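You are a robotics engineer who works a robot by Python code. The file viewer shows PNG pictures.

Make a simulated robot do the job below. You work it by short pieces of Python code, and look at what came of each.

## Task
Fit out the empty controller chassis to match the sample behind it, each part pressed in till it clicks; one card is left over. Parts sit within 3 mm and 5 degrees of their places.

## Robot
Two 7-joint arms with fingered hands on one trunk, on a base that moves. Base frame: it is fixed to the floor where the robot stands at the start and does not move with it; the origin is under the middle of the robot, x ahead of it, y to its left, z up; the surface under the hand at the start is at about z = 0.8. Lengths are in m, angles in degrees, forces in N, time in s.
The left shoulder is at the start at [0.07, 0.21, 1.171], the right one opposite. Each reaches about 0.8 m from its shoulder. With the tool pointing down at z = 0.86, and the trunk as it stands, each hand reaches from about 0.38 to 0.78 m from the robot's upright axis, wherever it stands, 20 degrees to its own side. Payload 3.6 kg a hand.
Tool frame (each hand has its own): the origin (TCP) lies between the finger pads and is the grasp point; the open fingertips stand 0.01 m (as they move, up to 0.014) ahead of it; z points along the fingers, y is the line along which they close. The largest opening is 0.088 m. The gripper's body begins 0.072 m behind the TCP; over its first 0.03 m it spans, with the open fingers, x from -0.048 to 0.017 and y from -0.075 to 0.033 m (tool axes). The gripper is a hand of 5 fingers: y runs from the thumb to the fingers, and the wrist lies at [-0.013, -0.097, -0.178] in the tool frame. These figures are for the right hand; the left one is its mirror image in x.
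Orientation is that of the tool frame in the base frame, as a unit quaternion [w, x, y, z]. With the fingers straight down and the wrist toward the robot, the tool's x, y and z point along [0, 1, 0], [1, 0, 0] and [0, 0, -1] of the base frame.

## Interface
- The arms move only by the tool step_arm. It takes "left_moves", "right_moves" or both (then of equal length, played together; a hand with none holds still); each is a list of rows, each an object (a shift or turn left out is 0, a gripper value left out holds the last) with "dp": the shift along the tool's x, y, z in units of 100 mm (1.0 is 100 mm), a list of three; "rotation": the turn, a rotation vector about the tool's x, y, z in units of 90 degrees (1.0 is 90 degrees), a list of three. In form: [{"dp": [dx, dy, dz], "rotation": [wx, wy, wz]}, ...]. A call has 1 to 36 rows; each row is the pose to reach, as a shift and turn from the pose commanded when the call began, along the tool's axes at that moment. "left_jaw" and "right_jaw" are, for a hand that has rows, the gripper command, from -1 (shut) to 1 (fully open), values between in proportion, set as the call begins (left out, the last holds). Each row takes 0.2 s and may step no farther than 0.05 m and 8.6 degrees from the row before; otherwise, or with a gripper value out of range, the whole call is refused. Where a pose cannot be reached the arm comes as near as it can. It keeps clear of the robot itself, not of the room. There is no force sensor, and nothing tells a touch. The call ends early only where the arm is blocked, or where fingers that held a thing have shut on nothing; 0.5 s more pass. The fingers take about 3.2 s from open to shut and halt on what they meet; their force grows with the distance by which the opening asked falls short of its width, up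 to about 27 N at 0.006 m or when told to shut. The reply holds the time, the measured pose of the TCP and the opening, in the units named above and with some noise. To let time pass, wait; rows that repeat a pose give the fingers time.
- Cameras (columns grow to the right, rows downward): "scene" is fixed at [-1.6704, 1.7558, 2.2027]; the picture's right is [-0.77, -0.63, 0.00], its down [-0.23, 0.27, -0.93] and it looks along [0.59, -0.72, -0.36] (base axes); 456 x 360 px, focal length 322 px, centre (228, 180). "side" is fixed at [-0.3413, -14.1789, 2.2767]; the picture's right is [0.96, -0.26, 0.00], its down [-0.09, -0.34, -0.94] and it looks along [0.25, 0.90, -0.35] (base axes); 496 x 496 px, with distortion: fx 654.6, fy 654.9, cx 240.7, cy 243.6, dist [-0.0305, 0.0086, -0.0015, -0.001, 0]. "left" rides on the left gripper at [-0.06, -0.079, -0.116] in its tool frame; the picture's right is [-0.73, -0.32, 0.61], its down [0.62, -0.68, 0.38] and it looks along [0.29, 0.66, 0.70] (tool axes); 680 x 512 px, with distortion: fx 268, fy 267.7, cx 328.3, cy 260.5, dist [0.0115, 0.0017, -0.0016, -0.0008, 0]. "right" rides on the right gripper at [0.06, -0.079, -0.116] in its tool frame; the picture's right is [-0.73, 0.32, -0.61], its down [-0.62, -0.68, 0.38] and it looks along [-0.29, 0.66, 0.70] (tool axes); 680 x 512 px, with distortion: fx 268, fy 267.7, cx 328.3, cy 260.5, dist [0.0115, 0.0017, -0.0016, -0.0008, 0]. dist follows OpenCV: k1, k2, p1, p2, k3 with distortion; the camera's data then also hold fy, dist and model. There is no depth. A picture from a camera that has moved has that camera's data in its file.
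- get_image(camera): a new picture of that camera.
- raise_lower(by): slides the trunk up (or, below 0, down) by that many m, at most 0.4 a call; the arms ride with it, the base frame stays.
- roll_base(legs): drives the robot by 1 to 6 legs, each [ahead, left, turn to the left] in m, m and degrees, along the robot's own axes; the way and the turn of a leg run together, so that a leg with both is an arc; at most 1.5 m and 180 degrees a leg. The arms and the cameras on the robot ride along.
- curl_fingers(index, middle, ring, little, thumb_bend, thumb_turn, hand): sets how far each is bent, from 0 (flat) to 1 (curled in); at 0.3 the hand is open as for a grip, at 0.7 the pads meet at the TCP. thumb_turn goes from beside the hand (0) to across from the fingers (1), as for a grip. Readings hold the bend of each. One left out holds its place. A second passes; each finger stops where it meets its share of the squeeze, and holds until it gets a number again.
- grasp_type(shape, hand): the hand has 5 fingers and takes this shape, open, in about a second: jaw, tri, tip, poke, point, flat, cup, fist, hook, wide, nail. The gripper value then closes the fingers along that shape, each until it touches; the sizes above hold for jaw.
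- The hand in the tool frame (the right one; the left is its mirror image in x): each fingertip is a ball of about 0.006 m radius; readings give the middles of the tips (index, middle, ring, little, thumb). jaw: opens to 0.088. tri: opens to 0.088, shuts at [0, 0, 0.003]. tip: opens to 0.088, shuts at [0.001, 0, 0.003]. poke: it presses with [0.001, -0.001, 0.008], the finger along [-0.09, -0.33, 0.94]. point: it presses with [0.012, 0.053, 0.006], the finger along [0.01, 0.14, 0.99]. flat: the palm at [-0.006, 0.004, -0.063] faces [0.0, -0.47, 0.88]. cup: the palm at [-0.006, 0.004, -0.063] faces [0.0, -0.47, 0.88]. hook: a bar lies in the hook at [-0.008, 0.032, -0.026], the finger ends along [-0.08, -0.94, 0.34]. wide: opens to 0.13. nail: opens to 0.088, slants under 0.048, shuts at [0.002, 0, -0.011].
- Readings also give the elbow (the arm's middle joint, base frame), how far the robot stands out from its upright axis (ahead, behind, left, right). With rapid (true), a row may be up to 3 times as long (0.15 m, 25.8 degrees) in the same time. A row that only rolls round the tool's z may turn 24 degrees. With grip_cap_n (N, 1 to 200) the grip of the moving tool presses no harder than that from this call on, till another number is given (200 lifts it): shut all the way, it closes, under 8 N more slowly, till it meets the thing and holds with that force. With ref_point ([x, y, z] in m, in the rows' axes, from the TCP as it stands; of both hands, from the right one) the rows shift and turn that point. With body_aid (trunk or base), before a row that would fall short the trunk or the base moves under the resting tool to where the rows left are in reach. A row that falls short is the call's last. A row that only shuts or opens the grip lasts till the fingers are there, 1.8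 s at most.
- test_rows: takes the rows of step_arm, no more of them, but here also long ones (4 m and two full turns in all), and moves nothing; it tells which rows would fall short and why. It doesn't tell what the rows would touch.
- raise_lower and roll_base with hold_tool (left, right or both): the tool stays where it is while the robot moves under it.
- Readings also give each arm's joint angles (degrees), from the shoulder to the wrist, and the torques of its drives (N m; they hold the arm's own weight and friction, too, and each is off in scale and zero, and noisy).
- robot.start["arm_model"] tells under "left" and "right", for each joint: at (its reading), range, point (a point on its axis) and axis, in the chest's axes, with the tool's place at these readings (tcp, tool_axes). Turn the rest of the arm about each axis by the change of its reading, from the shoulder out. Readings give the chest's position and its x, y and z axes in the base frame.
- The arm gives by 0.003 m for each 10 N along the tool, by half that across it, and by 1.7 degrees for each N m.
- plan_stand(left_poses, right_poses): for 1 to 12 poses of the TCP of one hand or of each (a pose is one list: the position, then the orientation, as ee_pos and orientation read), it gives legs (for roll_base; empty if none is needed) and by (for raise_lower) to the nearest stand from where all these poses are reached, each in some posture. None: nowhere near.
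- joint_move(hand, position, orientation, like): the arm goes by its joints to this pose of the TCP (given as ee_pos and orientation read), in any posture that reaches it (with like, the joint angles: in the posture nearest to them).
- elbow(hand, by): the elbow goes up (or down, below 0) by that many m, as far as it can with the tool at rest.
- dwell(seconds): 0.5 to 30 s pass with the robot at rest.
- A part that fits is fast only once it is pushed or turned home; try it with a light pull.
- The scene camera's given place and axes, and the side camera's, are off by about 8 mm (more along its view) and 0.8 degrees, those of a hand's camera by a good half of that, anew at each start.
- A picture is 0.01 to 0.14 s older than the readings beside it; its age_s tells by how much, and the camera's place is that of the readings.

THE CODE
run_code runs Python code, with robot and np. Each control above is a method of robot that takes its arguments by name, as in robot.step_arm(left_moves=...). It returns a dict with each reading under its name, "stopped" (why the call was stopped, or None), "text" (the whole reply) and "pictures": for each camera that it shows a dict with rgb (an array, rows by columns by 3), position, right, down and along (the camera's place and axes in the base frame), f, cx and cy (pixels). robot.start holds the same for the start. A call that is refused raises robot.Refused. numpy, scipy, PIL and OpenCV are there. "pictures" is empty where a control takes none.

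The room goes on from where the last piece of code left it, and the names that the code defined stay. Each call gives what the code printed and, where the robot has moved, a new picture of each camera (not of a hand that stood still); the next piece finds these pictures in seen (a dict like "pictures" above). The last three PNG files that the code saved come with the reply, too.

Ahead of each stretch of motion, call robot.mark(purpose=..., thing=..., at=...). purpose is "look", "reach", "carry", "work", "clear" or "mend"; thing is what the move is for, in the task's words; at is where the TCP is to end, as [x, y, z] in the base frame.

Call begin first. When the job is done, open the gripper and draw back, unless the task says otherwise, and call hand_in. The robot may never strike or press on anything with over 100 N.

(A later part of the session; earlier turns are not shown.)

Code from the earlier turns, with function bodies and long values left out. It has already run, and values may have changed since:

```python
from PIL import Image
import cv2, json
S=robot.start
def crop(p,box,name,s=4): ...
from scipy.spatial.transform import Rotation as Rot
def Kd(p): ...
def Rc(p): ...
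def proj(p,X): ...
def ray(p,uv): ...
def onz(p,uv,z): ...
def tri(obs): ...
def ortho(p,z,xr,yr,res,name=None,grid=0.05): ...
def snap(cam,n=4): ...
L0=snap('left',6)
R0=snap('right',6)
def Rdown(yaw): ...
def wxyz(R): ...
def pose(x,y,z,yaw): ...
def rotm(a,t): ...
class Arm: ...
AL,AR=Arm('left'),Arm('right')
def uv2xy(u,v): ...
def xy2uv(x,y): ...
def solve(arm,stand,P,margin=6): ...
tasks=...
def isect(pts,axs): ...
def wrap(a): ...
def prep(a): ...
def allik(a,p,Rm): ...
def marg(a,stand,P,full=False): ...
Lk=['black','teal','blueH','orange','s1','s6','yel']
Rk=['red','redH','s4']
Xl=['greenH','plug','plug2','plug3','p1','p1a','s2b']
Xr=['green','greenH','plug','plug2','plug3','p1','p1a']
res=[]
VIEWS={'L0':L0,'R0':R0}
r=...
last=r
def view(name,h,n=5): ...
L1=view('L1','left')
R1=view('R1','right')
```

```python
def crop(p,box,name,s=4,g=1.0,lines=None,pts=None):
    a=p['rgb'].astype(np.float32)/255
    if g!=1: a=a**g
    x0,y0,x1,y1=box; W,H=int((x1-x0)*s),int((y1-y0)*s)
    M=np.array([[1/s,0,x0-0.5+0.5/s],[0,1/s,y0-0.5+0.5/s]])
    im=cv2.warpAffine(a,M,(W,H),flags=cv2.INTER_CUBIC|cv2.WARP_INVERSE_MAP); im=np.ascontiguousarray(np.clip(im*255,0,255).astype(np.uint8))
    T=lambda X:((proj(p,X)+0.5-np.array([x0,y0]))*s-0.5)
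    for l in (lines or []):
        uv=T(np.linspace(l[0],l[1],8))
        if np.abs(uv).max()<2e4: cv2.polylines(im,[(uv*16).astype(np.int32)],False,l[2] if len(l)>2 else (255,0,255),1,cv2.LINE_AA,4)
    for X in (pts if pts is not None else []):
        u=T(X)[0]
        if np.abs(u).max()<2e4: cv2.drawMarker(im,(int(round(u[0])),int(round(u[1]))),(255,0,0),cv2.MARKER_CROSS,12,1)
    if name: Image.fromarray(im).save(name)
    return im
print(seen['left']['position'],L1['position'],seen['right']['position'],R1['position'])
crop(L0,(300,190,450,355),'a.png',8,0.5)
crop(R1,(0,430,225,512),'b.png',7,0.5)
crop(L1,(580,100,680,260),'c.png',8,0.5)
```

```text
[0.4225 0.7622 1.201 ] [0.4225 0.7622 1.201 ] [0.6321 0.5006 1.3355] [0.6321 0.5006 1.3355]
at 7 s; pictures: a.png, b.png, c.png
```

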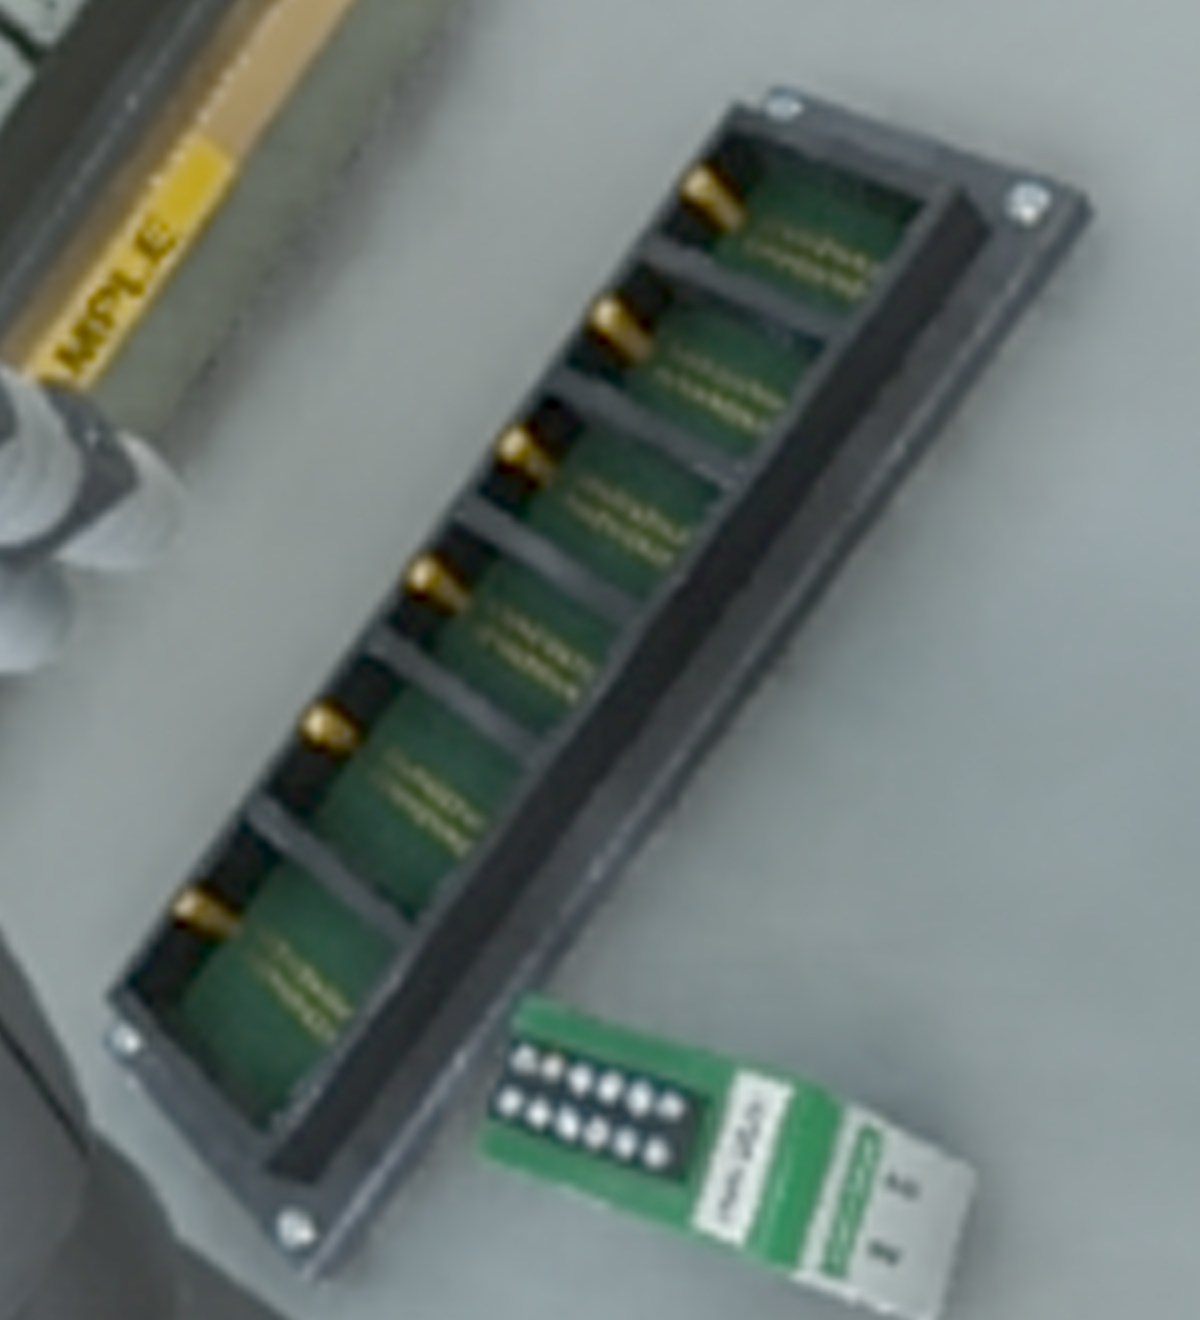

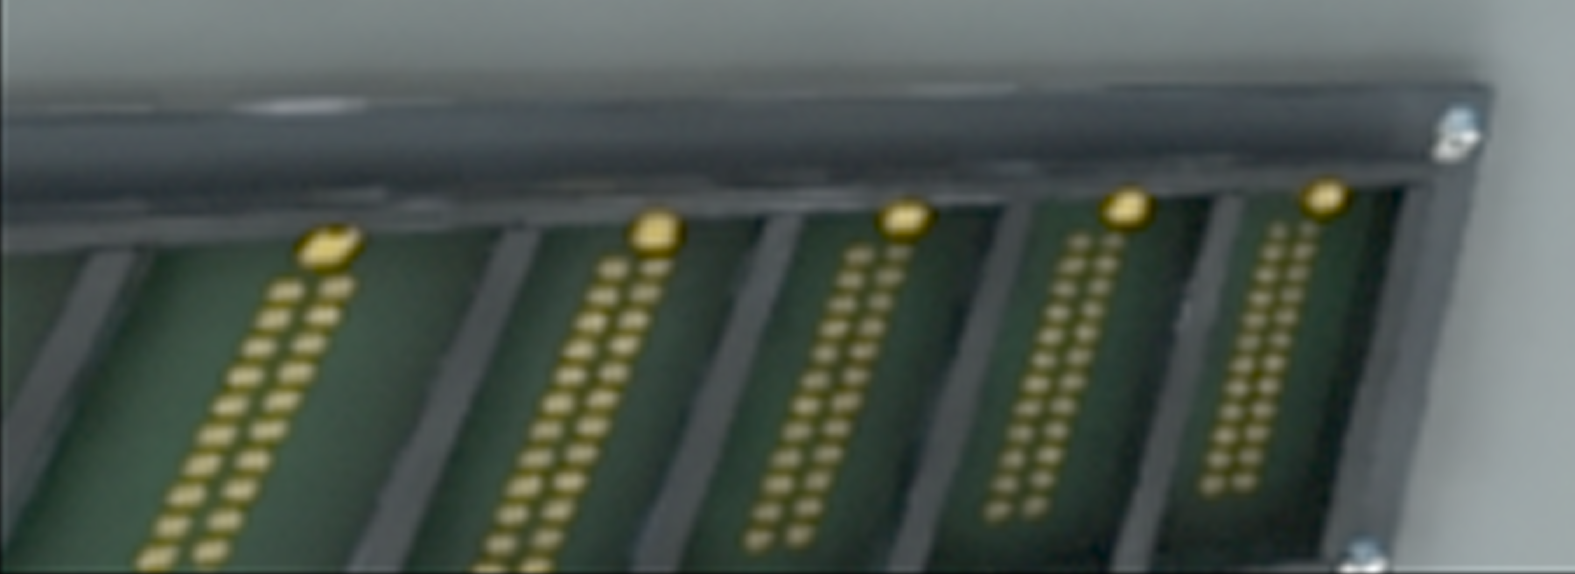

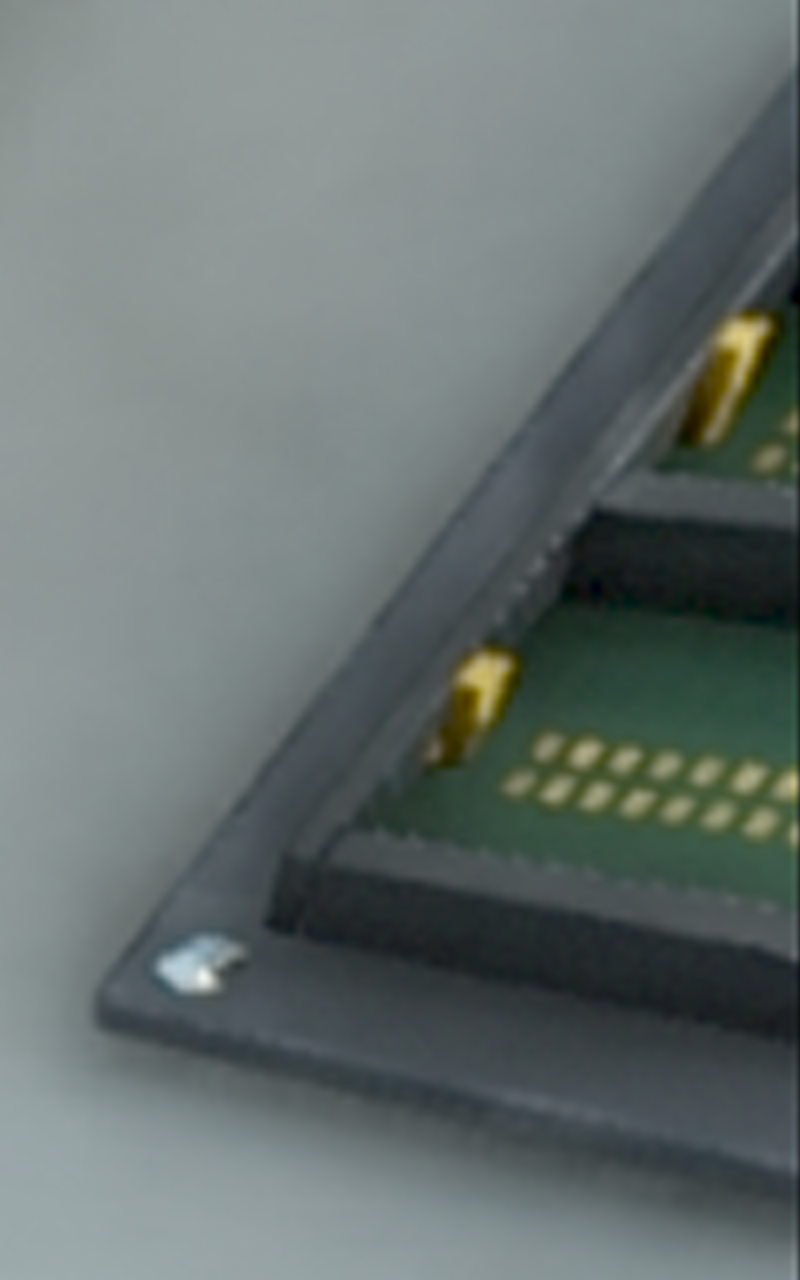

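```python
PAR={};PRI={}
def par(n,v,s=None,m=None):
    PAR[n]=float(v)
    if s is not None: PRI[n]=(float(v if m is None else m),s)
for h in ('left','right'):
    for i in range(3): par(f'{h}_t{i}',0,0.004); par(f'{h}_r{i}',0,0.008)
par('zt',0.797,0.01);par('D',0.056,0.01);par('H',0.07,0.02)
par('Wio',0.03,0.01);par('Wcpu',0.042,0.01);par('Wpow',0.05,0.01)
for i,s in enumerate((0.003,0.003,0.004)): par(f'b0_{i}',0,s)
CW=dict(pow='Wpow',cpu='Wcpu',blue='Wio',red='Wio',green='Wio',orange='Wio')
for n,(x,y,a) in dict(pow=(.62,.9,115),cpu=(.63,.76,175),blue=(.355,.67,20),red=(.675,.2,17),green=(.43,.46,35),orange=(.4,.92,10),ch=(.565,.45,20)).items():
    par(n+'_x',x,0.1);par(n+'_y',y,0.1);par(n+'_a',np.radians(a),1)
def place(P,n,a,b,z):
    c,s=np.cos(P[n+'_a']),np.sin(P[n+'_a']); return np.array([P[n+'_x']+a*c-b*s,P[n+'_y']+a*s+b*c,P['zt']+z])
def cc(n,k):
    return lambda P: place(P,n,P['D']/2*(1 if 'B' in k else -1),P[CW[n]]/2*(1 if 'L' in k else -1),P['H'] if 't' in k else 0)
par('sa',0.036,0.02);par('sb',0.135,0.02);par('sz',0.012,0.01);par('pa',0.027,0.01);par('pz',0.03,0.01)
for i,b in enumerate((0.1,0.05,0.0,-0.03,-0.07,-0.11)): par(f'pb{i+1}',b,0.05)
def screw(k): return lambda P: place(P,'ch',P['sa']*(1 if 'B' in k else -1),P['sb']*(1 if 'L' in k else -1),P['sz'])
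def pin(i): return lambda P: place(P,'ch',P['pa'],P[f'pb{i}'],P['pz'])
def free(n,X=None):
    if n+'_0' not in PAR:
        for i in range(3): par(f'{n}_{i}',X[i],0.2)
    return lambda P: np.array([P[n+'_0'],P[n+'_1'],P[n+'_2']])
def regview(v):
    for i in range(3): par(f'{v}_t{i}',0,0.0005); par(f'{v}_r{i}',0,0.0012)
    VIEWS[v]['Rn']=Rot.from_matrix(Rc(VIEWS[v])).as_matrix()
def rv(w):
    t=np.linalg.norm(w); return np.eye(3) if t<1e-12 else rotm(w/t,t)
def cam(v,P=None):
    P=P or PAR; p=VIEWS[v]; h=p['hand']; g=lambda n,k:np.array([P[f'{n}_{k}{i}'] for i in range(3)])
    R=p['Rn']; pos=p['position']+g(h,'t')@R+g(v,'t'); R=rv(g(h,'r')+g(v,'r'))@R
    if v in('L0','R0'):
        B=rv(np.array([0,0,P['b0_2']])); pos=B@pos+np.array([P['b0_0'],P['b0_1'],0]); R=R@B.T
    q=dict(p); q['position']=pos; q['right'],q['down'],q['along']=R; return q
for v in VIEWS: regview(v)
OBS={}   # (view,key)->(fn,uv,sigma)
EDG={}   # (view,key)->(fnA,fnB,normalised pts,sigma)
def ob(v,key,fn,X,Y,org,s,sig=0.6): OBS[(v,key)]=(fn,np.array([org[0]+(X+.5)/s-.5,org[1]+(Y+.5)/s-.5]),sig)
def obc(v,n,org,s,sig=0.7,**k):
    for kk,(X,Y) in k.items(): ob(v,n+kk,cc(n,kk),X,Y,org,s,sig)
class Track(dict):
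    def __init__(s,d): super().__init__(d); s.used=set()
    def __getitem__(s,k): s.used.add(k); return super().__getitem__(k)
def r_ob(c,o,P): return (proj(c,o[0](P))[0]-o[1])/o[2]
def r_ed(c,e,P):
    R=Rc(c); A=R@(e[0](P)-c['position']); B=R@(e[1](P)-c['position']); l=np.cross(A,B); l/=np.hypot(l[0],l[1])
    return (e[2]@l[:2]+l[2])*c['f']/e[3]
def BA(iters=6,only=None,verbose=True):
    items=[(k,o,r_ob) for k,o in OBS.items()]+[(k,e,r_ed) for k,e in EDG.items()]
    names=[n for n in PAR if only is None or only(n)]; idx={n:i for i,n in enumerate(names)}; N=len(names)
    vdep={}
    for v in VIEWS:
        if 'Rn' in VIEWS[v]: T=Track(PAR); cam(v,T); vdep[v]=[n for n in T.used if n in idx]
    for it in range(iters):
        Hm=np.zeros((N,N)); g=np.zeros(N); cams={v:cam(v) for v in vdep}; dc={}
        for v in vdep:
            for n in vdep[v]: PAR[n]+=1e-6; dc[v,n]=cam(v); PAR[n]-=1e-6
        RES={}
        for k,o,f in items:
            v=k[0]; T=Track(PAR) if it==0 else None
            if it==0: f(cams[v],o,T); BA.dep[k]=sorted(set(n for n in T.used if n in idx)|set(vdep[v]))
            r=f(cams[v],o,PAR); RES[k]=r*o[-1]; ns=BA.dep[k]
            if not ns: continue
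            J=np.zeros((len(r),len(ns)))
            for j,n in enumerate(ns): PAR[n]+=1e-6; J[:,j]=(f(dc.get((v,n),cams[v]),o,PAR)-r)/1e-6; PAR[n]-=1e-6
            w=1/np.sqrt(1+(r/2)**2) if it>0 else np.ones(len(r)); ii=[idx[n] for n in ns]
            Hm[np.ix_(ii,ii)]+=J.T@(J*w[:,None]); g[ii]+=J.T@(w*r)
        for n,i in idx.items():
            m,s=PRI[n]; Hm[i,i]+=1/s**2; g[i]+=(PAR[n]-m)/s**2
        C=np.linalg.inv(Hm); d=-C@g
        for n,i in idx.items(): PAR[n]+=d[i]
    BA.sd={n:np.sqrt(C[i,i]) for n,i in idx.items()}; BA.res=RES; BA.C=C; BA.idx=idx
    if verbose:
        print('rms px',np.sqrt(np.mean(np.concatenate(list(RES.values()))**2)).round(2),'bad:',[(k,r.round(1).tolist()) for k,r in RES.items() if np.abs(r).max()>1.3])
BA.dep={}
def show(*pre):
    print('  '.join((f'{n}={np.degrees(v):.2f}±{np.degrees(BA.sd.get(n,0)):.2f}°' if (n.endswith('_a') or n[-3:-1]=='_r' or n=='b0_2') else f'{n}={v*1000:.1f}±{BA.sd.get(n,0)*1000:.1f}') for n,v in PAR.items() if n.startswith(pre)))
obc('L1','cpu',(310,220),8,FLt=(748,190),FRt=(697,398),BLt=(1068,195),BRt=(1027,418),BRb=(1150,568),BLb=(1188,368),FRb=(855,535))
obc('L1','pow',(310,220),8,FLt=(497,660),FRt=(331,535),BRt=(175,773),BLt=(340,915),FLb=(675,765),BLb=(530,982))
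obc('L0','pow',(160,340),6,FLb=(421,137),BLb=(352,251))
obc('L0','blue',(160,340),6,BRt=(748,540),BLt=(684,633),FLt=(786,868),FRt=(858,757),BRb=(930,527),FRb=(1053,720),FLb=(993,815))
obc('L0','orange',(160,340),6,BRt=(163,753),BLt=(108,810),FRt=(184,962),BRb=(375,720),FRb=(406,916),FLb=(353,980))
obc('L0','red',(190,50),4,FRt=(1064,247),BLt=(912,292),BRt=(952,240),FLb=(1068,428),FRb=(1110,378),BLb=(965,408))
obc('L0','green',(190,50),4,BRt=(700,1060),BLt=(680,1135),FRb=(927,1143),FLb=(908,1225))
obc('R0','red',(0,0),4,BLt=(522,926),BRt=(603,950),FLt=(441,1048),FLb=(436,1118),FRb=(518,1139))
for k,(X,Y) in dict(BR=(783,106),FR=(1028,203),FL=(295,1228),BL=(125,1042)).items(): ob('L0','s'+k,screw(k),X,Y,(300,190),8,.4)
for k,(X,Y) in dict(BR=(1457,135),FR=(1362,562)).items(): ob('R1','s'+k,screw(k),X,Y,(0,430),7,.5)
ob('L1','sBL',screw('BL'),200,965,(580,100),8,.5); ob('R0','sBR',screw('BR'),70,897,(0,0),4,.5)
for i,(X,Y) in enumerate([(188,908),(318,722),(425,573),(514,445),(606,315),(698,185)]): ob('L0',f'p{i+1}',pin(i+1),X,Y,(300,190),8,.7)
for i,(X,Y) in enumerate([(330,247),(657,233),(905,219),(1127,208),(1325,198)]): ob('R1',f'p{i+2}',pin(i+2),X,Y,(0,430),7,.6)
for i,(X,Y) in enumerate([(490,668),(750,330)]): ob('L1',f'p{i+1}',pin(i+1),X,Y,(580,100),8,1)
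ob('L1','mFL',free('mFL',(.68,.62,.86)),432,1008,(400,0),6,.5);ob('R1','mFL',free('mFL'),18,432,(10,220),5,.6)
ob('R1','mFR',free('mFR',(.78,.38,.86)),1159,632,(10,220),5,.5);ob('L0','mFR',free('mFR'),581,481,(190,50),4,.5);ob('R0','mFR',free('mFR'),284,527,(0,0),4,.5)
for i,(a,b) in enumerate([((245,579),(238,191)),((276,535),(300,207)),((305,492),(361,222))]):
    ob('L1',f'mp{i}',free(f'mp{i}',(.72,.6,.95)),*a,(400,0),6,.5); ob('R1',f'mp{i}',free(f'mp{i}'),*b,(10,220),5,.5)
BA(8); show('left','right','b0'); show('zt','D','H','W','s','pa','pz','pb','m'); show('pow','cpu','blue','red','green','orange','ch')
```

```text
rms px 0.42 bad: [(('L0', 'orangeFRt'), [-0.6, 1.4]), (('L0', 'orangeFLb'), [0.2, -1.3]), (('R0', 'redBRt'), [-0.1, 1.4])]
left_t0=0.7±3.0  left_r0=-0.21±0.24°  left_t1=0.7±3.3  left_r1=0.06±0.21°  left_t2=-4.0±3.0  left_r2=0.13±0.22°  right_t0=-1.1±3.2  right_r0=0.24±0.28°  right_t1=-2.1±3.1  right_r1=-0.33±0.31°  right_t2=3.3±3.0  right_r2=-0.44±0.23°  b0_0=1.8±2.2  b0_1=-0.5±2.7  b0_2=-0.04±0.14°
zt=797.7±4.2  D=56.9±0.6  H=73.3±0.8  Wio=28.6±0.5  Wcpu=40.6±0.9  Wpow=48.7±1.2  sa=35.7±0.4  sb=137.7±1.0  sz=11.4±1.3  pa=27.2±0.5  pz=30.5±1.5  pb1=98.1±1.1  pb2=44.6±0.7  pb3=2.3±0.7  pb4=-34.3±0.7  pb5=-71.1±0.9  pb6=-107.7±1.1  mFL_0=691.9±3.5  mFL_1=638.8±3.2  mFL_2=868.4±3.9  mFR_0=786.4±4.1  mFR_1=380.2±3.8  mFR_2=868.6±4.0  mp0_0=735.5±3.5  mp0_1=623.8±3.2  mp0_2=962.3±3.5  mp1_0=738.5±3.5  mp1_1=614.2±3.2  mp1_2=962.9±3.5  mp2_0=741.9±3.5  mp2_1=604.7±3.2  mp2_2=963.1±3.5
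pow_x=627.0±3.6  pow_y=896.3±3.7  pow_a=112.34±0.83°  cpu_x=626.1±3.5  cpu_y=770.7±3.3  cpu_a=224.06±0.74°  blue_x=358.2±3.4  blue_y=666.3±3.5  blue_a=21.57±0.82°  red_x=681.7±4.1  red_y=194.8±4.3  red_a=17.41±0.69°  green_x=431.4±3.4  green_y=459.4±3.4  green_a=41.16±1.00°  orange_x=401.1±3.7  orange_y=918.5±4.7  orange_a=12.41±1.17°  ch_x=566.3±3.5  ch_y=446.2±3.4  ch_a=20.02±0.28°
at 7 s; pictures: none, as the robot has not moved
```

```python
ST=(0.1445,0.4193,-0.55,0.219)
def slot(i,z=0): return place(PAR,'ch',0,PAR[f'pb{i}'],z)
for nm,X in dict(cpu=(.626,.771,.855),cpuH=(.626,.771,.92),pow=(.627,.896,.855),s2=slot(2,.07),s2H=slot(2,.12),s1=slot(1,.09),yel=(.335,.74,.82),plug=(.475,.26,.82)).items():
    for a,an in((AL,'L'),(AR,'R')):
        print(nm,an,{y:marg(a,ST,(*X,y)) for y in (-180,-160,-136,-110,-90,-70,-46,-20,0,20,44,70,90,112,134,160)})
for y in (-136,-110,-90,-46,0,20,44,90,134): print(y,marg(AL,ST,(.626,.771,.855,y),True))
```

```text
cpu L {-180: -99, -160: -99, -136: -99, -110: -99, -90: -99, -70: 29, -46: 48, -20: 69, 0: 59, 20: 42, 44: 28, 70: 19, 90: 16, 112: 13, 134: 15, 160: -99}
cpu R {-180: -99, -160: -99, -136: -99, -110: -99, -90: -99, -70: -99, -46: -99, -20: -99, 0: -99, 20: -99, 44: -99, 70: -99, 90: -99, 112: -99, 134: -99, 160: -99}
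cpuH L {-180: -99, -160: -99, -136: -99, -110: 7, -90: 21, -70: 33, -46: 50, -20: 58, 0: 52, 20: 37, 44: 22, 70: 14, 90: 11, 112: 9, 134: 10, 160: 5}
cpuH R {-180: -99, -160: -99, -136: -99, -110: -99, -90: -99, -70: -99, -46: -99, -20: -99, 0: -99, 20: -99, 44: -99, 70: -99, 90: -99, 112: -99, 134: -99, 160: -99}
pow L {-180: -99, -160: -99, -136: -99, -110: -99, -90: -99, -70: -99, -46: -99, -20: 41, 0: 55, 20: 62, 44: 44, 70: 32, 90: 25, 112: 27, 134: -99, 160: -99}
pow R {-180: -99, -160: -99, -136: -99, -110: -99, -90: -99, -70: -99, -46: -99, -20: -99, 0: -99, 20: -99, 44: -99, 70: -99, 90: -99, 112: -99, 134: -99, 160: -99}
s2 L {-180: 9, -160: 16, -136: 27, -110: 41, -90: 50, -70: 54, -46: 49, -20: 30, 0: 25, 20: 18, 44: 8, 70: 2, 90: -3, 112: -5, 134: 2, 160: 5}
s2 R {-180: -99, -160: -99, -136: -99, -110: -99, -90: -99, -70: -3, -46: 2, -20: 9, 0: 17, 20: 25, 44: 38, 70: 38, 90: 36, 112: 29, 134: 19, 160: -99}
s2H L {-180: 11, -160: 18, -136: 27, -110: 40, -90: 48, -70: 45, -46: 39, -20: 26, 0: 18, 20: 13, 44: 4, 70: -1, 90: -7, 112: -1, 134: 5, 160: 7}
s2H R {-180: -99, -160: -99, -136: -99, -110: -99, -90: -6, -70: -3, -46: 1, -20: 7, 0: 12, 20: 21, 44: 36, 70: 42, 90: 40, 112: 34, 134: 24, 160: 9}
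s1 L {-180: 13, -160: 18, -136: 27, -110: 39, -90: 48, -70: 47, -46: 41, -20: 31, 0: 25, 20: 18, 44: 9, 70: 0, 90: -4, 112: 2, 134: 7, 160: 10}
s1 R {-180: -99, -160: -99, -136: -99, -110: -99, -90: -99, -70: -11, -46: -4, -20: 4, 0: 11, 20: 20, 44: 31, 70: 32, 90: 30, 112: 24, 134: 15, 160: -99}
yel L {-180: 23, -160: 28, -136: 36, -110: 44, -90: 47, -70: 41, -46: 32, -20: 43, 0: 40, 20: 32, 44: 24, 70: 23, 90: 14, 112: 8, 134: 13, 160: 18}
yel R {-180: -99, -160: -99, -136: -99, -110: -99, -90: -99, -70: -99, -46: -99, -20: -99, 0: -99, 20: -99, 44: -99, 70: -12, 90: -99, 112: -99, 134: -99, 160: -99}
plug L {-180: -99, -160: -99, -136: -99, -110: 17, -90: 23, -70: 25, -46: 23, -20: 18, 0: 11, 20: 2, 44: -99, 70: -99, 90: -99, 112: -99, 134: -99, 160: -99}
plug R {-180: 18, -160: 14, -136: 10, -110: 6, -90: 1, -70: 8, -46: 17, -20: 29, 0: 38, 20: 44, 44: 48, 70: 54, 90: 54, 112: 43, 134: 32, 160: 23}
-136 (-99, None, None)
-110 (-99, None, None)
-90 (-99, None, None)
-46 (48, array([ 30.,  51., -63.,  59., 116., -33., -75.]), array([0.34, 0.85, 1.21]))
0 (59, array([ 39.,  56., -87.,  78.,  12., -22.,  77.]), array([0.34, 0.87, 1.24]))
20 (42, array([  48.,   54., -100.,   81.,    9.,  -39.,  104.]), array([0.37, 0.86, 1.25]))
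44 (28, array([  59.,   46., -117.,   80.,   22.,  -53.,  127.]), array([0.41, 0.83, 1.26]))
90 (16, array([  68.,   30., -131.,   64.,   63.,  -64.,  150.]), array([0.46, 0.76, 1.27]))
134 (15, array([  61.,   -4.,  125.,   28., -148.,  -66.,  131.]), array([0.47, 0.63, 1.22]))
at 7 s; pictures: none, as the robot has not moved
```

```python
for nm,o in dict(FRtop=[(cam('L0'),(313,126)),(cam('R0'),(77,93)),(cam('R1'),(281,351))],BRtop=[(cam('L0'),(287,123)),(cam('R0'),(116,51)),(cam('R1'),(289,285))]).items():
    X,e=tri(o); print(nm,X,xy2uv(*X[:2]),e)
print('chassis uv',xy2uv(PAR['ch_x'],PAR['ch_y']))
def Rq(q): return Rot.from_quat([*q[1:],q[0]])
CMD={h:(np.array(last[h+'_ee_pos']),Rq(last[h+'_orientation'])) for h in('left','right')}
def rel(h,poses):
    p0,R0_=CMD[h]
    return [{'dp':(R0_.inv().apply(np.array(p)-p0)*10).tolist(),'rotation':((R0_.inv()*R).as_rotvec()/(np.pi/2)).tolist()} for p,R in poses]
def W(x,y,z,a): return (np.array([x,y,z]),Rdown(a))
s2=slot(2);s1=slot(1)
seq=[W(.61,.775,.93,44),W(.626,.771,.855,44),W(.626,.771,.92,44),W(.58,.68,.93,-20),W(.54,.58,.93,-90),W(*s2[:2],.91,-160),W(*s2[:2],.86,-160),W(*s2[:2],.93,-160),W(.54,.6,.95,-70),W(.58,.75,.95,20),W(.627,.896,.93,112),W(.627,.896,.855,112),W(.627,.896,.92,112),W(.58,.72,.93,66),W(*s1[:2],.93,20),W(*s1[:2],.86,20)]
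print(robot.test_rows(left_moves=rel('left',seq))['text'])
for y in(-70,-110,-160): print(marg(AL,ST,(*s2[:2],.87,y),True))
```

```text
FRtop [0.77366263 0.35397236 0.97467461] [0.84807074 0.06801701] [array([0.4, 0.3]), array([ 0.4, -1. ]), array([-0.2,  0.4])]
BRtop [0.87395457 0.39058057 0.97631558] [0.95483508 0.06811561] [array([-0.2, -0.8]), array([-1.7,  1.5]), array([ 0.7, -1.3])]
chassis uv [0.68470893 0.22557836]
every row is in reach
left fingertips at the last pose, as now bent (base frame): [[0.579, 0.549, 0.859], [0.576, 0.563, 0.858], [0.571, 0.576, 0.861], [0.564, 0.587, 0.877], [0.485, 0.52, 0.86]]
(54, array([ 44.,  38., -93.,  89.,  62., -25., -16.]), array([0.4 , 0.79, 1.2 ]))
(41, array([  57.,   29., -105.,   73.,  115.,  -40.,  -88.]), array([0.45, 0.75, 1.23]))
(16, array([  67.,    8., -129.,   51.,  136.,  -65., -135.]), array([0.49, 0.64, 1.26]))
at 7 s; pictures: scene, side
```

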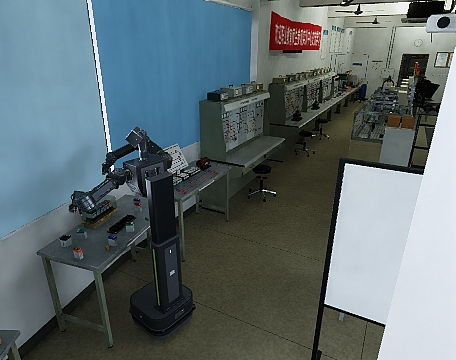

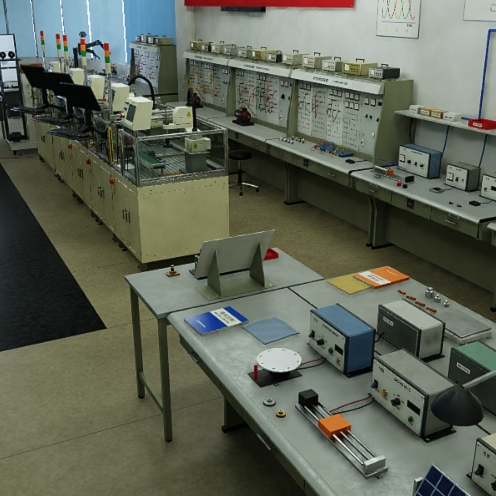

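```python
CUR={h:np.r_[last[h+'_ee_pos'],0.] for h in('left','right')}
def yaw_of(R): y=R.apply([0,1,0]); return np.degrees(np.arctan2(y[1],y[0]))
for h in CUR: CUR[h][3]=yaw_of(CMD[h][1])
print(CUR)
LOG=[]
def path(start,wps,v=0.04,w=8.2,k=2.0):
    P=[np.array(start,float)];T=[0]
    for wp in wps:
        q=np.array(wp[:4],float); vv=wp[4] if len(wp)>4 else v; d=q-P[-1]
        T.append(T[-1]+max(np.linalg.norm(d[:3])/vv,abs(d[3])/w,1e-6)); P.append(q)
    P=np.array(P)
    def f(t):
        ts=t-np.linspace(0,k,41); return np.array([np.interp(ts,T,P[:,i]).mean() for i in range(4)])
    return f,T[-1]+k
def brief(r,hs):
    print('t',r['time_s'],'stopped',r['stopped'],'chest',r['chest position'])
    for h in hs:
        R=Rq(r[h+'_orientation']); print(h,'pos',r[h+'_ee_pos'],'err mm',((np.array(r[h+'_ee_pos'])-CMD[h][0])*1000).round(1),'rot err',np.degrees((R*CMD[h][1].inv()).as_rotvec()).round(2),'w',r[h+'_width'],'\n  q',r[h+'_joint angles'],'tau',r[h+'_joint torques'],'elbow',r[h+'_elbow'])
    ex=[l for l in r['text'].split('\n') if not l.startswith(('time_s','left_','right_','trunk travel','robot x','stands out','chest'))]
    if ex: print(ex)
def go(left=None,right=None,test=False,v=0.04,k=2.0,hold=0,quiet=False,**kw):
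    global last
    fs={h:path(CUR[h],w_,v=v,k=k) for h,w_ in(('left',left),('right',right)) if w_}
    n=int(np.ceil(max(T for f,T in fs.values())-1e-3)); n=max(n,1); args={};ends={}
    for h,(f,T) in fs.items():
        pts=[f(T*(i+1)/n) for i in range(n)]; pts+=[pts[-1]]*hold; ends[h]=pts[-1]
        args[h+'_moves']=rel(h,[(p[:3],TILT[h]*Rdown(p[3])) for p in pts])
    if test: print(n,robot.test_rows(**args)['text']); return
    r=robot.step_arm(**args,**kw); last=r
    for h in fs: CUR[h]=ends[h]; CMD[h]=(ends[h][:3].copy(),TILT[h]*Rdown(ends[h][3]))
    LOG.append(({k_:v_ for k_,v_ in r.items() if k_!='pictures'},dict(CMD),{h:{a:b for a,b in r['pictures'][h].items() if a!='rgb'} for h in r['pictures'] if h in fs}))
    if not quiet or r['stopped']: brief(r,fs)
    return r
TILT={h:Rot.identity() for h in CUR}
robot.mark(purpose='reach',thing='POWER card (left hand), RELAY card (right hand)',at=[0.627,0.896,0.92])
r=robot.grasp_type(shape='tri',hand='left'); print(r['left_bend'],r['left_fingertips'],r['left_ee_pos'],r['left_width'])
r=robot.grasp_type(shape='tri',hand='right'); print(r['right_bend'],r['right_fingertips'],r['right_ee_pos'])
wl=[(.61,.885,.98,95),(.627,.896,.92,112)]; wr=[(.69,.27,1.15,12),(.682,.195,1.02,17),(.682,.195,.95,17)]
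go(left=wl,right=wr,test=True)
```

```text
{'left': array([ 0.5007   ,  0.821    ,  1.0854   , -0.4864113]), 'right': array([ 0.7095    ,  0.4379    ,  1.2192    , -0.64837604])}
[0.31, 0.3, 0.92, 0.92, 0.3, 0.97] [[-0.0076, 0.0493, 0.002], [0.0069, 0.0495, 0.0023], [0.0221, -0.0053, -0.0428], [0.0306, -0.007, -0.0464], [-0.0003, -0.0503, 0.0007]] [0.5007, 0.8211, 1.0859] 0.0862
[0.31, 0.3, 0.92, 0.92, 0.3, 0.97] [[0.0078, 0.0489, 0.0026], [-0.0078, 0.0496, 0.0026], [-0.0209, -0.0053, -0.0434], [-0.0303, -0.0077, -0.0468], [-0.0002, -0.0504, 0.0006]] [0.7096, 0.4398, 1.2185]
16 every row is in reach
left fingertips at the last pose, as now bent (base frame): [[0.614, 0.942, 0.92], [0.601, 0.938, 0.919], [0.609, 0.881, 0.968], [0.601, 0.877, 0.974], [0.645, 0.848, 0.921]]
right fingertips at the last pose, as now bent (base frame): [[0.726, 0.217, 0.949], [0.731, 0.204, 0.948], [0.681, 0.174, 0.994], [0.682, 0.164, 0.998], [0.633, 0.181, 0.95]]
at 9 s; pictures: scene, side
```

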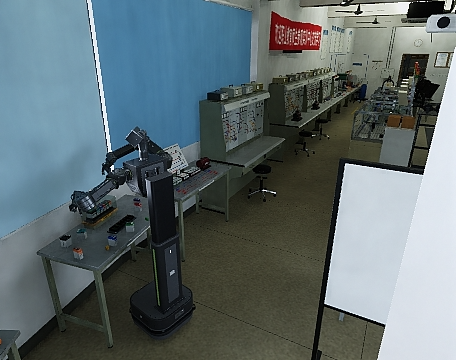

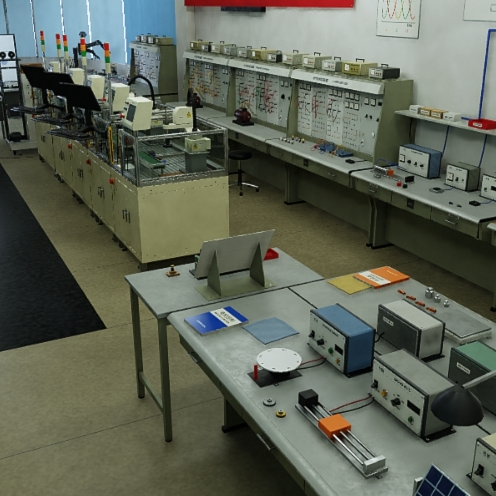

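```python
r=go(left=wl,right=wr)
L2=view('L2','left');R2=view('R2','right');regview('L2');regview('R2')
def boxlines(n,P=None):
    P=P or PAR; c=lambda k:cc(n,k)(P); out=[]
    for a,b in(('FL','FR'),('FR','BR'),('BR','BL'),('BL','FL')):
        out+= [(c(a+'t'),c(b+'t')),(c(a+'b'),c(b+'b')),(c(a+'t'),c(a+'b'))]
    return out
def tipsW(v): p=VIEWS[v]; return Rq(p['ee'][1]).apply(p['tips'])+p['ee'][0]
crop(cam('L2'),(260,200,560,440),'a.png',5,.7,boxlines('pow')+boxlines('cpu'),tipsW('L2'))
crop(cam('R2'),(140,200,440,440),'b.png',5,.7,boxlines('red'),tipsW('R2'))
```

```text
t 13.5 stopped None chest [0.1447, 0.4178, 1.3902]
left pos [0.6266, 0.8937, 0.9197] err mm [-0.4 -2.3 -0.3] rot err [ 0.13 -0.09 -0.21] w 0.0862 
  q [66.2, 45.7, -110.5, 58.4, 65.0, -75.5, 140.9] tau [12.42, 3.89, 3.07, -1.22, -0.29, -0.36, 0.01] elbow [0.4241, 0.8255, 1.2871]
right pos [0.6821, 0.1945, 0.9503] err mm [ 0.1 -0.5  0.3] rot err [ 0.04  0.25 -0.01] w 0.0865 
  q [77.2, 45.2, -121.9, 89.8, 28.4, -26.2, 75.1] tau [13.08, 0.87, 5.61, 0.58, -0.24, 0.23, -0.14] elbow [0.432, 0.0005, 1.3221]
["left joints allow a turn about the tool's z of: [170.0, -30.0]", "right joints allow a turn about the tool's z of: [140.0, -30.0]"]
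at 14 s; pictures: scene, right, left, side, a.png, b.png
```

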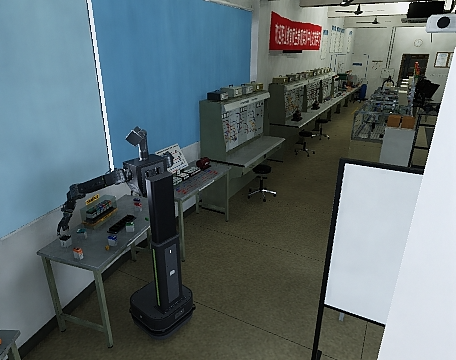

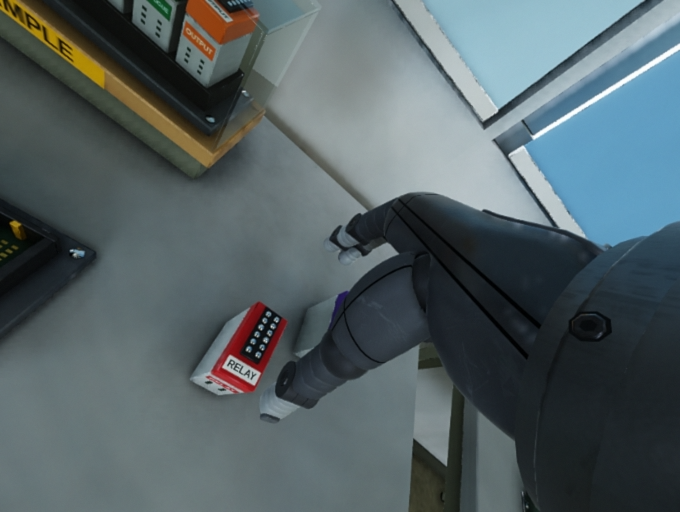

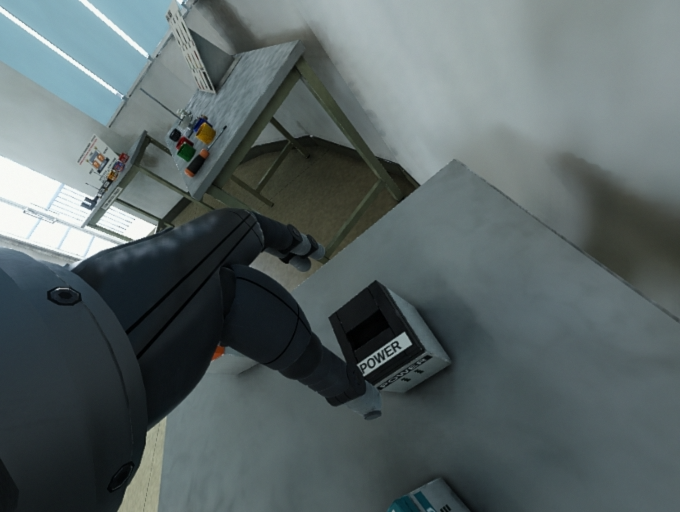

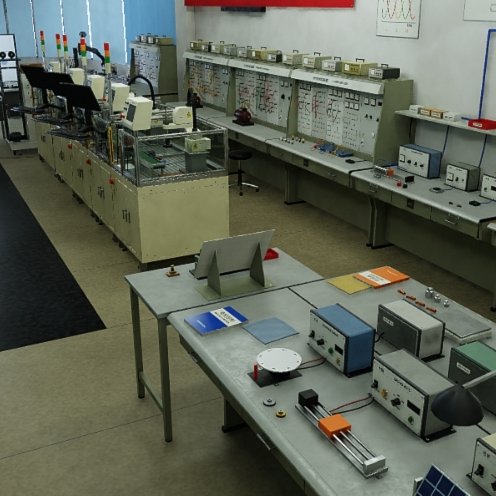

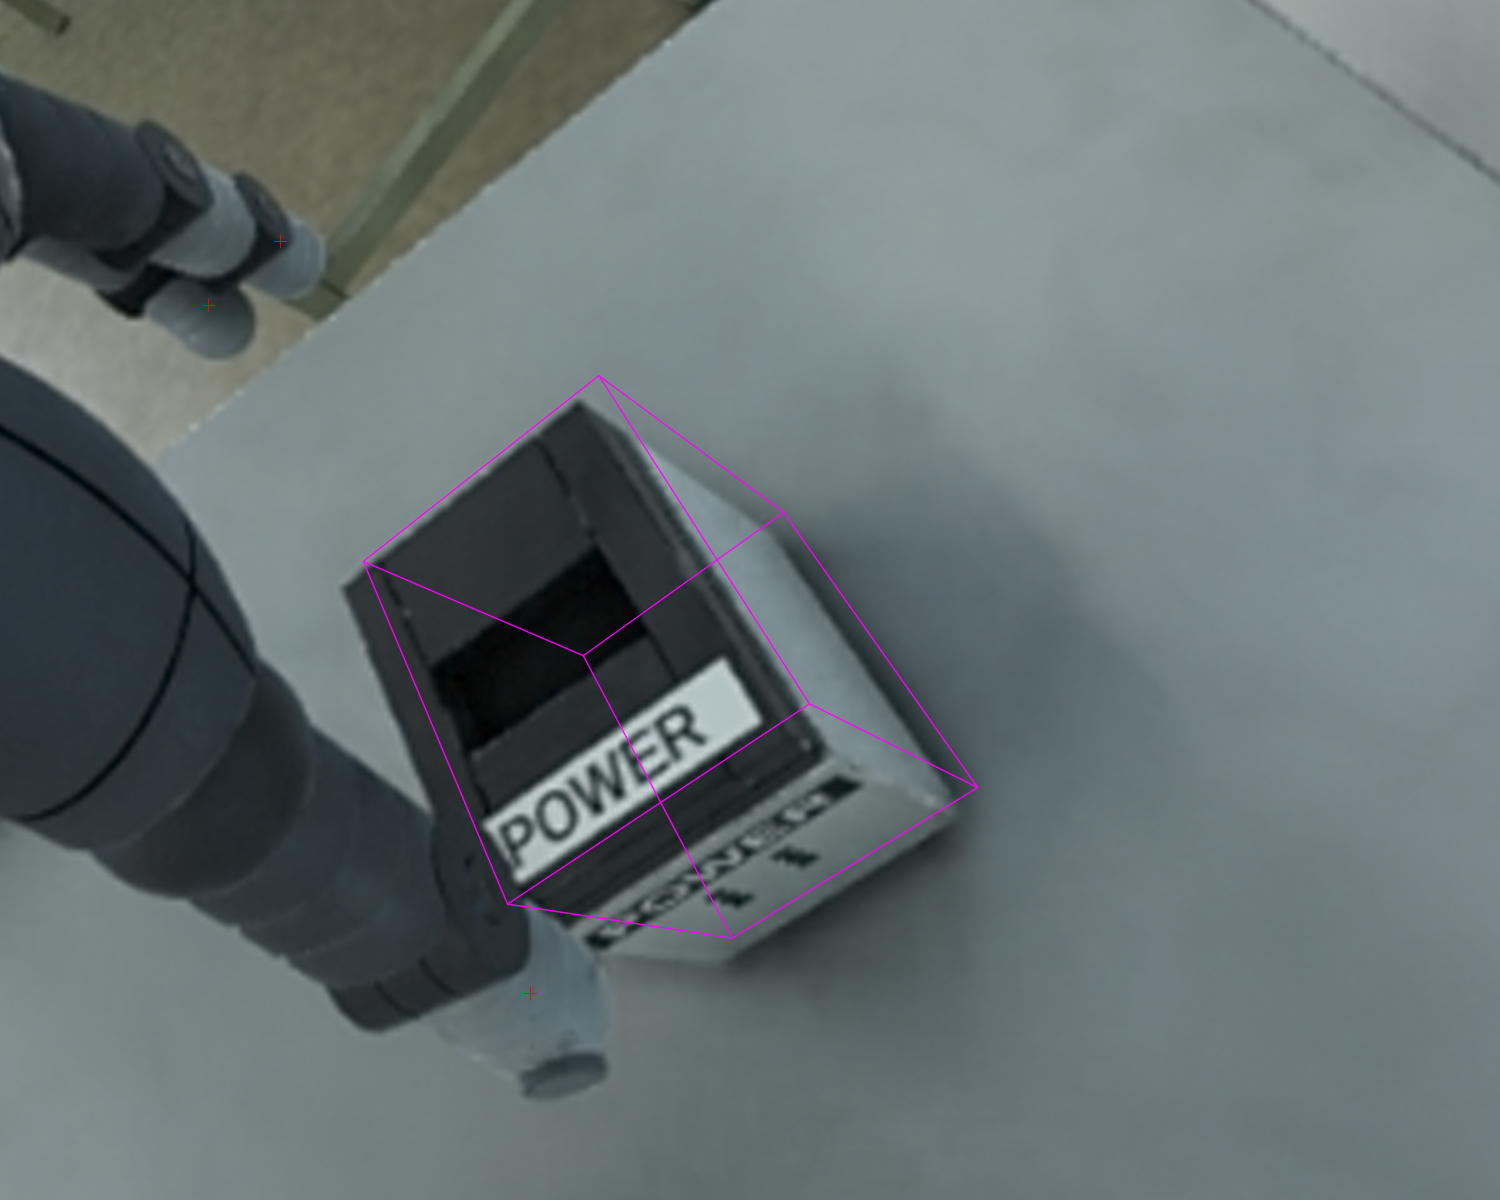

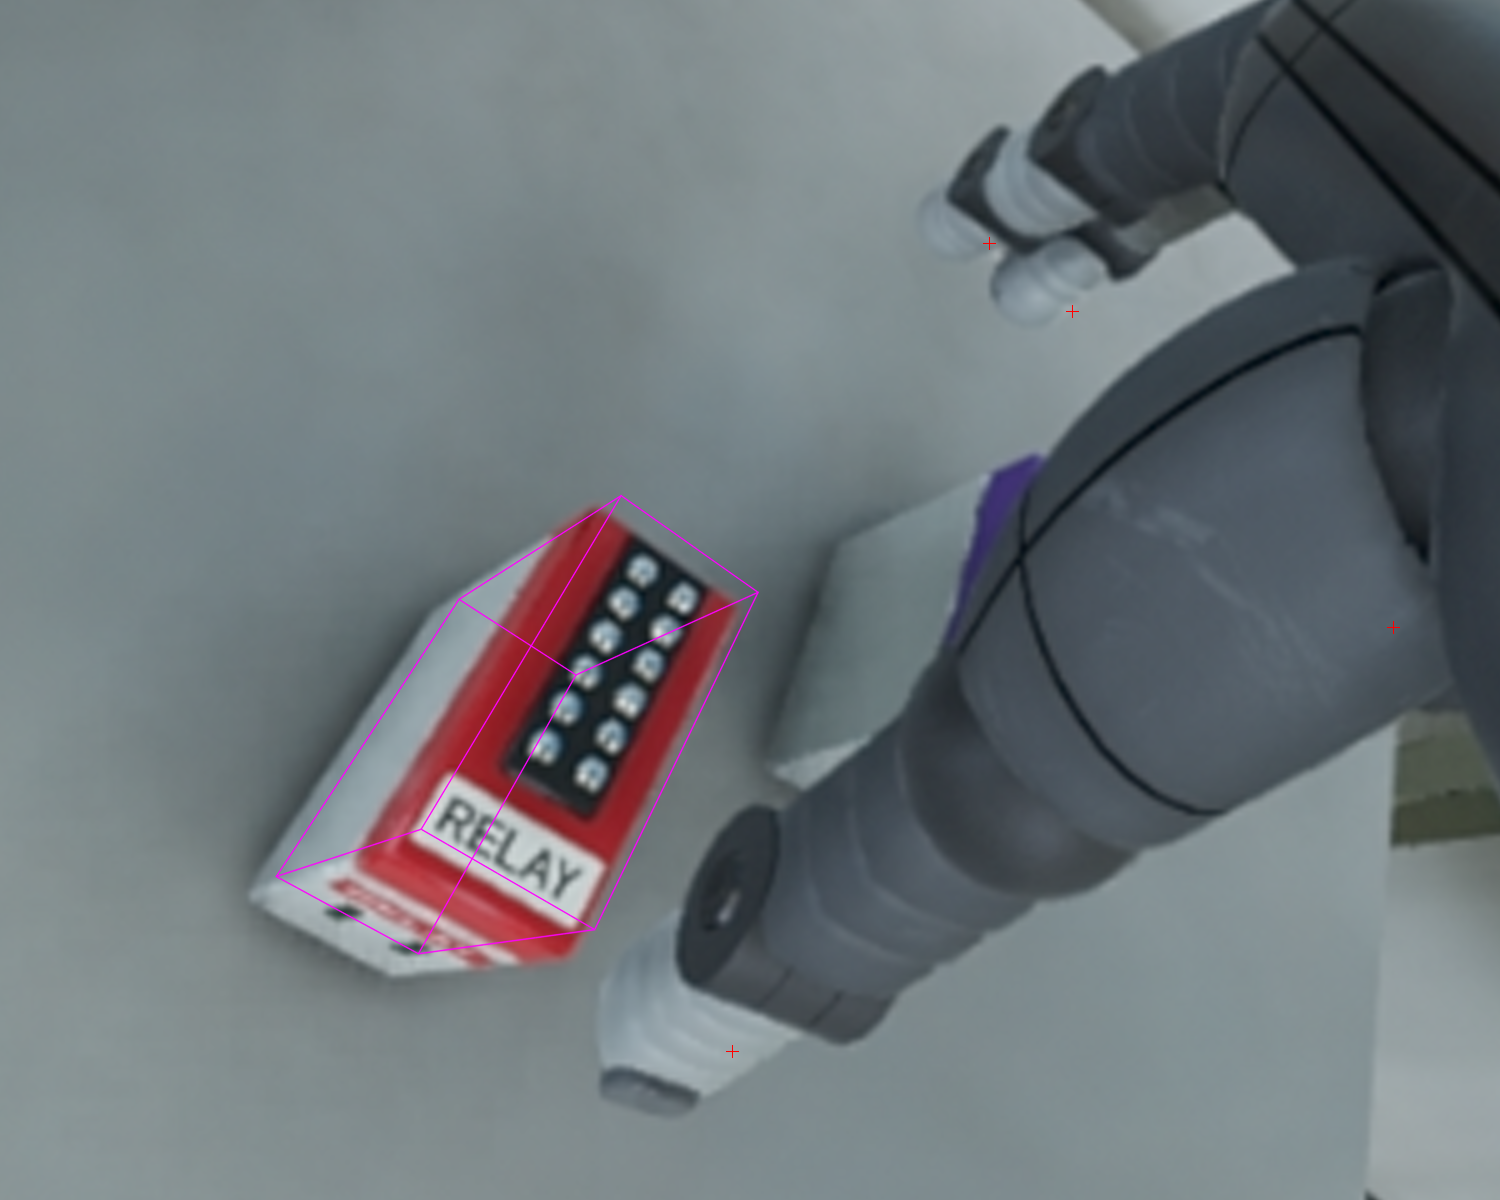

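```python
def nominal(h):
    ps=[];Rs=[]
    for v,p in VIEWS.items():
        if 'ee' not in p or v.startswith('T'): continue
        Rt=Rq(p['ee'][1]); t=Rt.inv().apply(p['position']-p['ee'][0]); R=Rt.inv().apply(Rc(p))
        if p['hand']!=h: t=t*[-1,1,1]; R=(R*[-1,1,1])*np.array([[-1],[1],[1]])
        ps.append(t);Rs.append(R)
    return np.mean(ps,0),Rot.from_matrix(np.mean(Rs,0)).as_matrix(),np.std(ps,0)
for h,v,sg in(('left','TL',-1),('right','TR',1)):
    t,R,sd=nominal(h); print(t,sd,R.round(4).tolist())
    VIEWS[v]=dict(VIEWS['L2' if h=='left' else 'R2']); VIEWS[v].update(position=np.array([sg*.06,-.079,-.116]),right=R[0],down=R[1],along=R[2]); regview(v)
    for i in range(3): PRI[f'{v}_t{i}']=(0,0.0002); PRI[f'{v}_r{i}']=(0,0.0004)
for n,X,s in(('fi',(0.0077,0.0491,0.0023),.0008),('fm',(-0.0074,0.0495,0.0024),.0008),('ft',(0,-0.051,0.006),.002)):
    for i in range(3): par(f'{n}_{i}',X[i],s)
def mir(n,sg): return lambda P: np.array([sg*P[n+'_0'],P[n+'_1'],P[n+'_2']])
for n,a,b in(('fi',(292,258),(954,224)),('fm',(219,321),(1028,288)),('ft',(564,1076),(649,1092))):
    ob('TL',n,mir(n,-1),*a,(260,200),5,.5); ob('TR',n,mir(n,1),*b,(140,200),5,.5)
obc('L2','pow',(260,200),5,BRt=(580,398),BLt=(341,587),FRb=(959,814),FLb=(719,963),BRb=(765,530))
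obc('R2','red',(140,200),5,BLt=(594,502),BRt=(739,603),FLb=(248,899),FRb=(392,977),BLb=(433,610))
crop(cam('R2'),(0,60,280,300),'a.png',5,.6,None,[screw('BR')(PAR),free('mFR')(PAR),pin(6)(PAR)])
ob('R2','sBR',screw('BR'),77,253,(0,0),1,.8); ob('R2','mFR',free('mFR'),210,120,(0,0),1,.8)
def rep(): show('left','right','b0'); show('zt','D','H','W','s','pa','pz','pb','f'); show('pow','cpu','blue','red','green','orange','ch')
BA(6); rep()
crop(cam('L2'),(300,260,480,420),'b.png',7,.7,boxlines('pow')+boxlines('cpu'),tipsW('L2'))
```

```text
[-0.06007971 -0.07871894 -0.1160905 ] [0.00112517 0.00063491 0.00106413] [[-0.7251, -0.3231, 0.6081], [0.6243, -0.6811, 0.3825], [0.2906, 0.657, 0.6956]]
[ 0.06007971 -0.07871894 -0.1160905 ] [0.00112517 0.00063491 0.00106413] [[-0.7251, 0.3231, -0.6081], [-0.6243, -0.6811, 0.3825], [-0.2906, 0.657, 0.6956]]
rms px 0.42 bad: [(('L0', 'orangeFRt'), [-0.6, 1.6])]
left_t0=0.2±0.7  left_r0=-0.31±0.16°  left_t1=-1.9±0.8  left_r1=-0.06±0.14°  left_t2=-7.6±1.1  left_r2=-0.05±0.10°  right_t0=5.0±0.7  right_r0=0.42±0.15°  right_t1=0.1±0.7  right_r1=-0.25±0.15°  right_t2=1.5±1.1  right_r2=-0.72±0.13°  b0_0=-1.1±1.2  b0_1=0.1±1.5  b0_2=-0.08±0.12°
zt=801.6±1.4  D=57.3±0.3  H=73.5±0.6  Wio=28.7±0.4  Wcpu=40.5±0.8  Wpow=48.8±0.5  sa=35.8±0.3  sb=137.9±0.4  sz=10.8±1.1  pa=27.3±0.4  pz=29.8±1.3  pb1=98.1±0.9  pb2=44.6±0.6  pb3=2.1±0.7  pb4=-34.6±0.7  pb5=-71.4±0.8  pb6=-108.0±0.8  fi_0=7.9±0.5  fi_1=49.1±0.7  fi_2=2.4±0.7  fm_0=-6.6±0.5  fm_1=49.6±0.7  fm_2=2.7±0.7  ft_0=-2.6±1.0  ft_1=-55.4±0.7  ft_2=5.5±1.8
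pow_x=626.3±0.7  pow_y=893.3±0.7  pow_a=112.37±0.40°  cpu_x=624.9±0.8  cpu_y=767.8±0.7  cpu_a=223.81±0.69°  blue_x=356.4±1.0  blue_y=664.0±1.2  blue_a=21.39±0.76°  red_x=677.4±1.0  red_y=190.7±0.8  red_a=17.50±0.42°  green_x=428.6±1.0  green_y=456.7±0.9  green_a=40.86±0.95°  orange_x=400.4±1.3  orange_y=916.1±2.1  orange_a=12.21±1.10°  ch_x=563.8±0.9  ch_y=443.1±0.7  ch_a=19.74±0.15°
at 14 s; pictures: a.png, b.png
```

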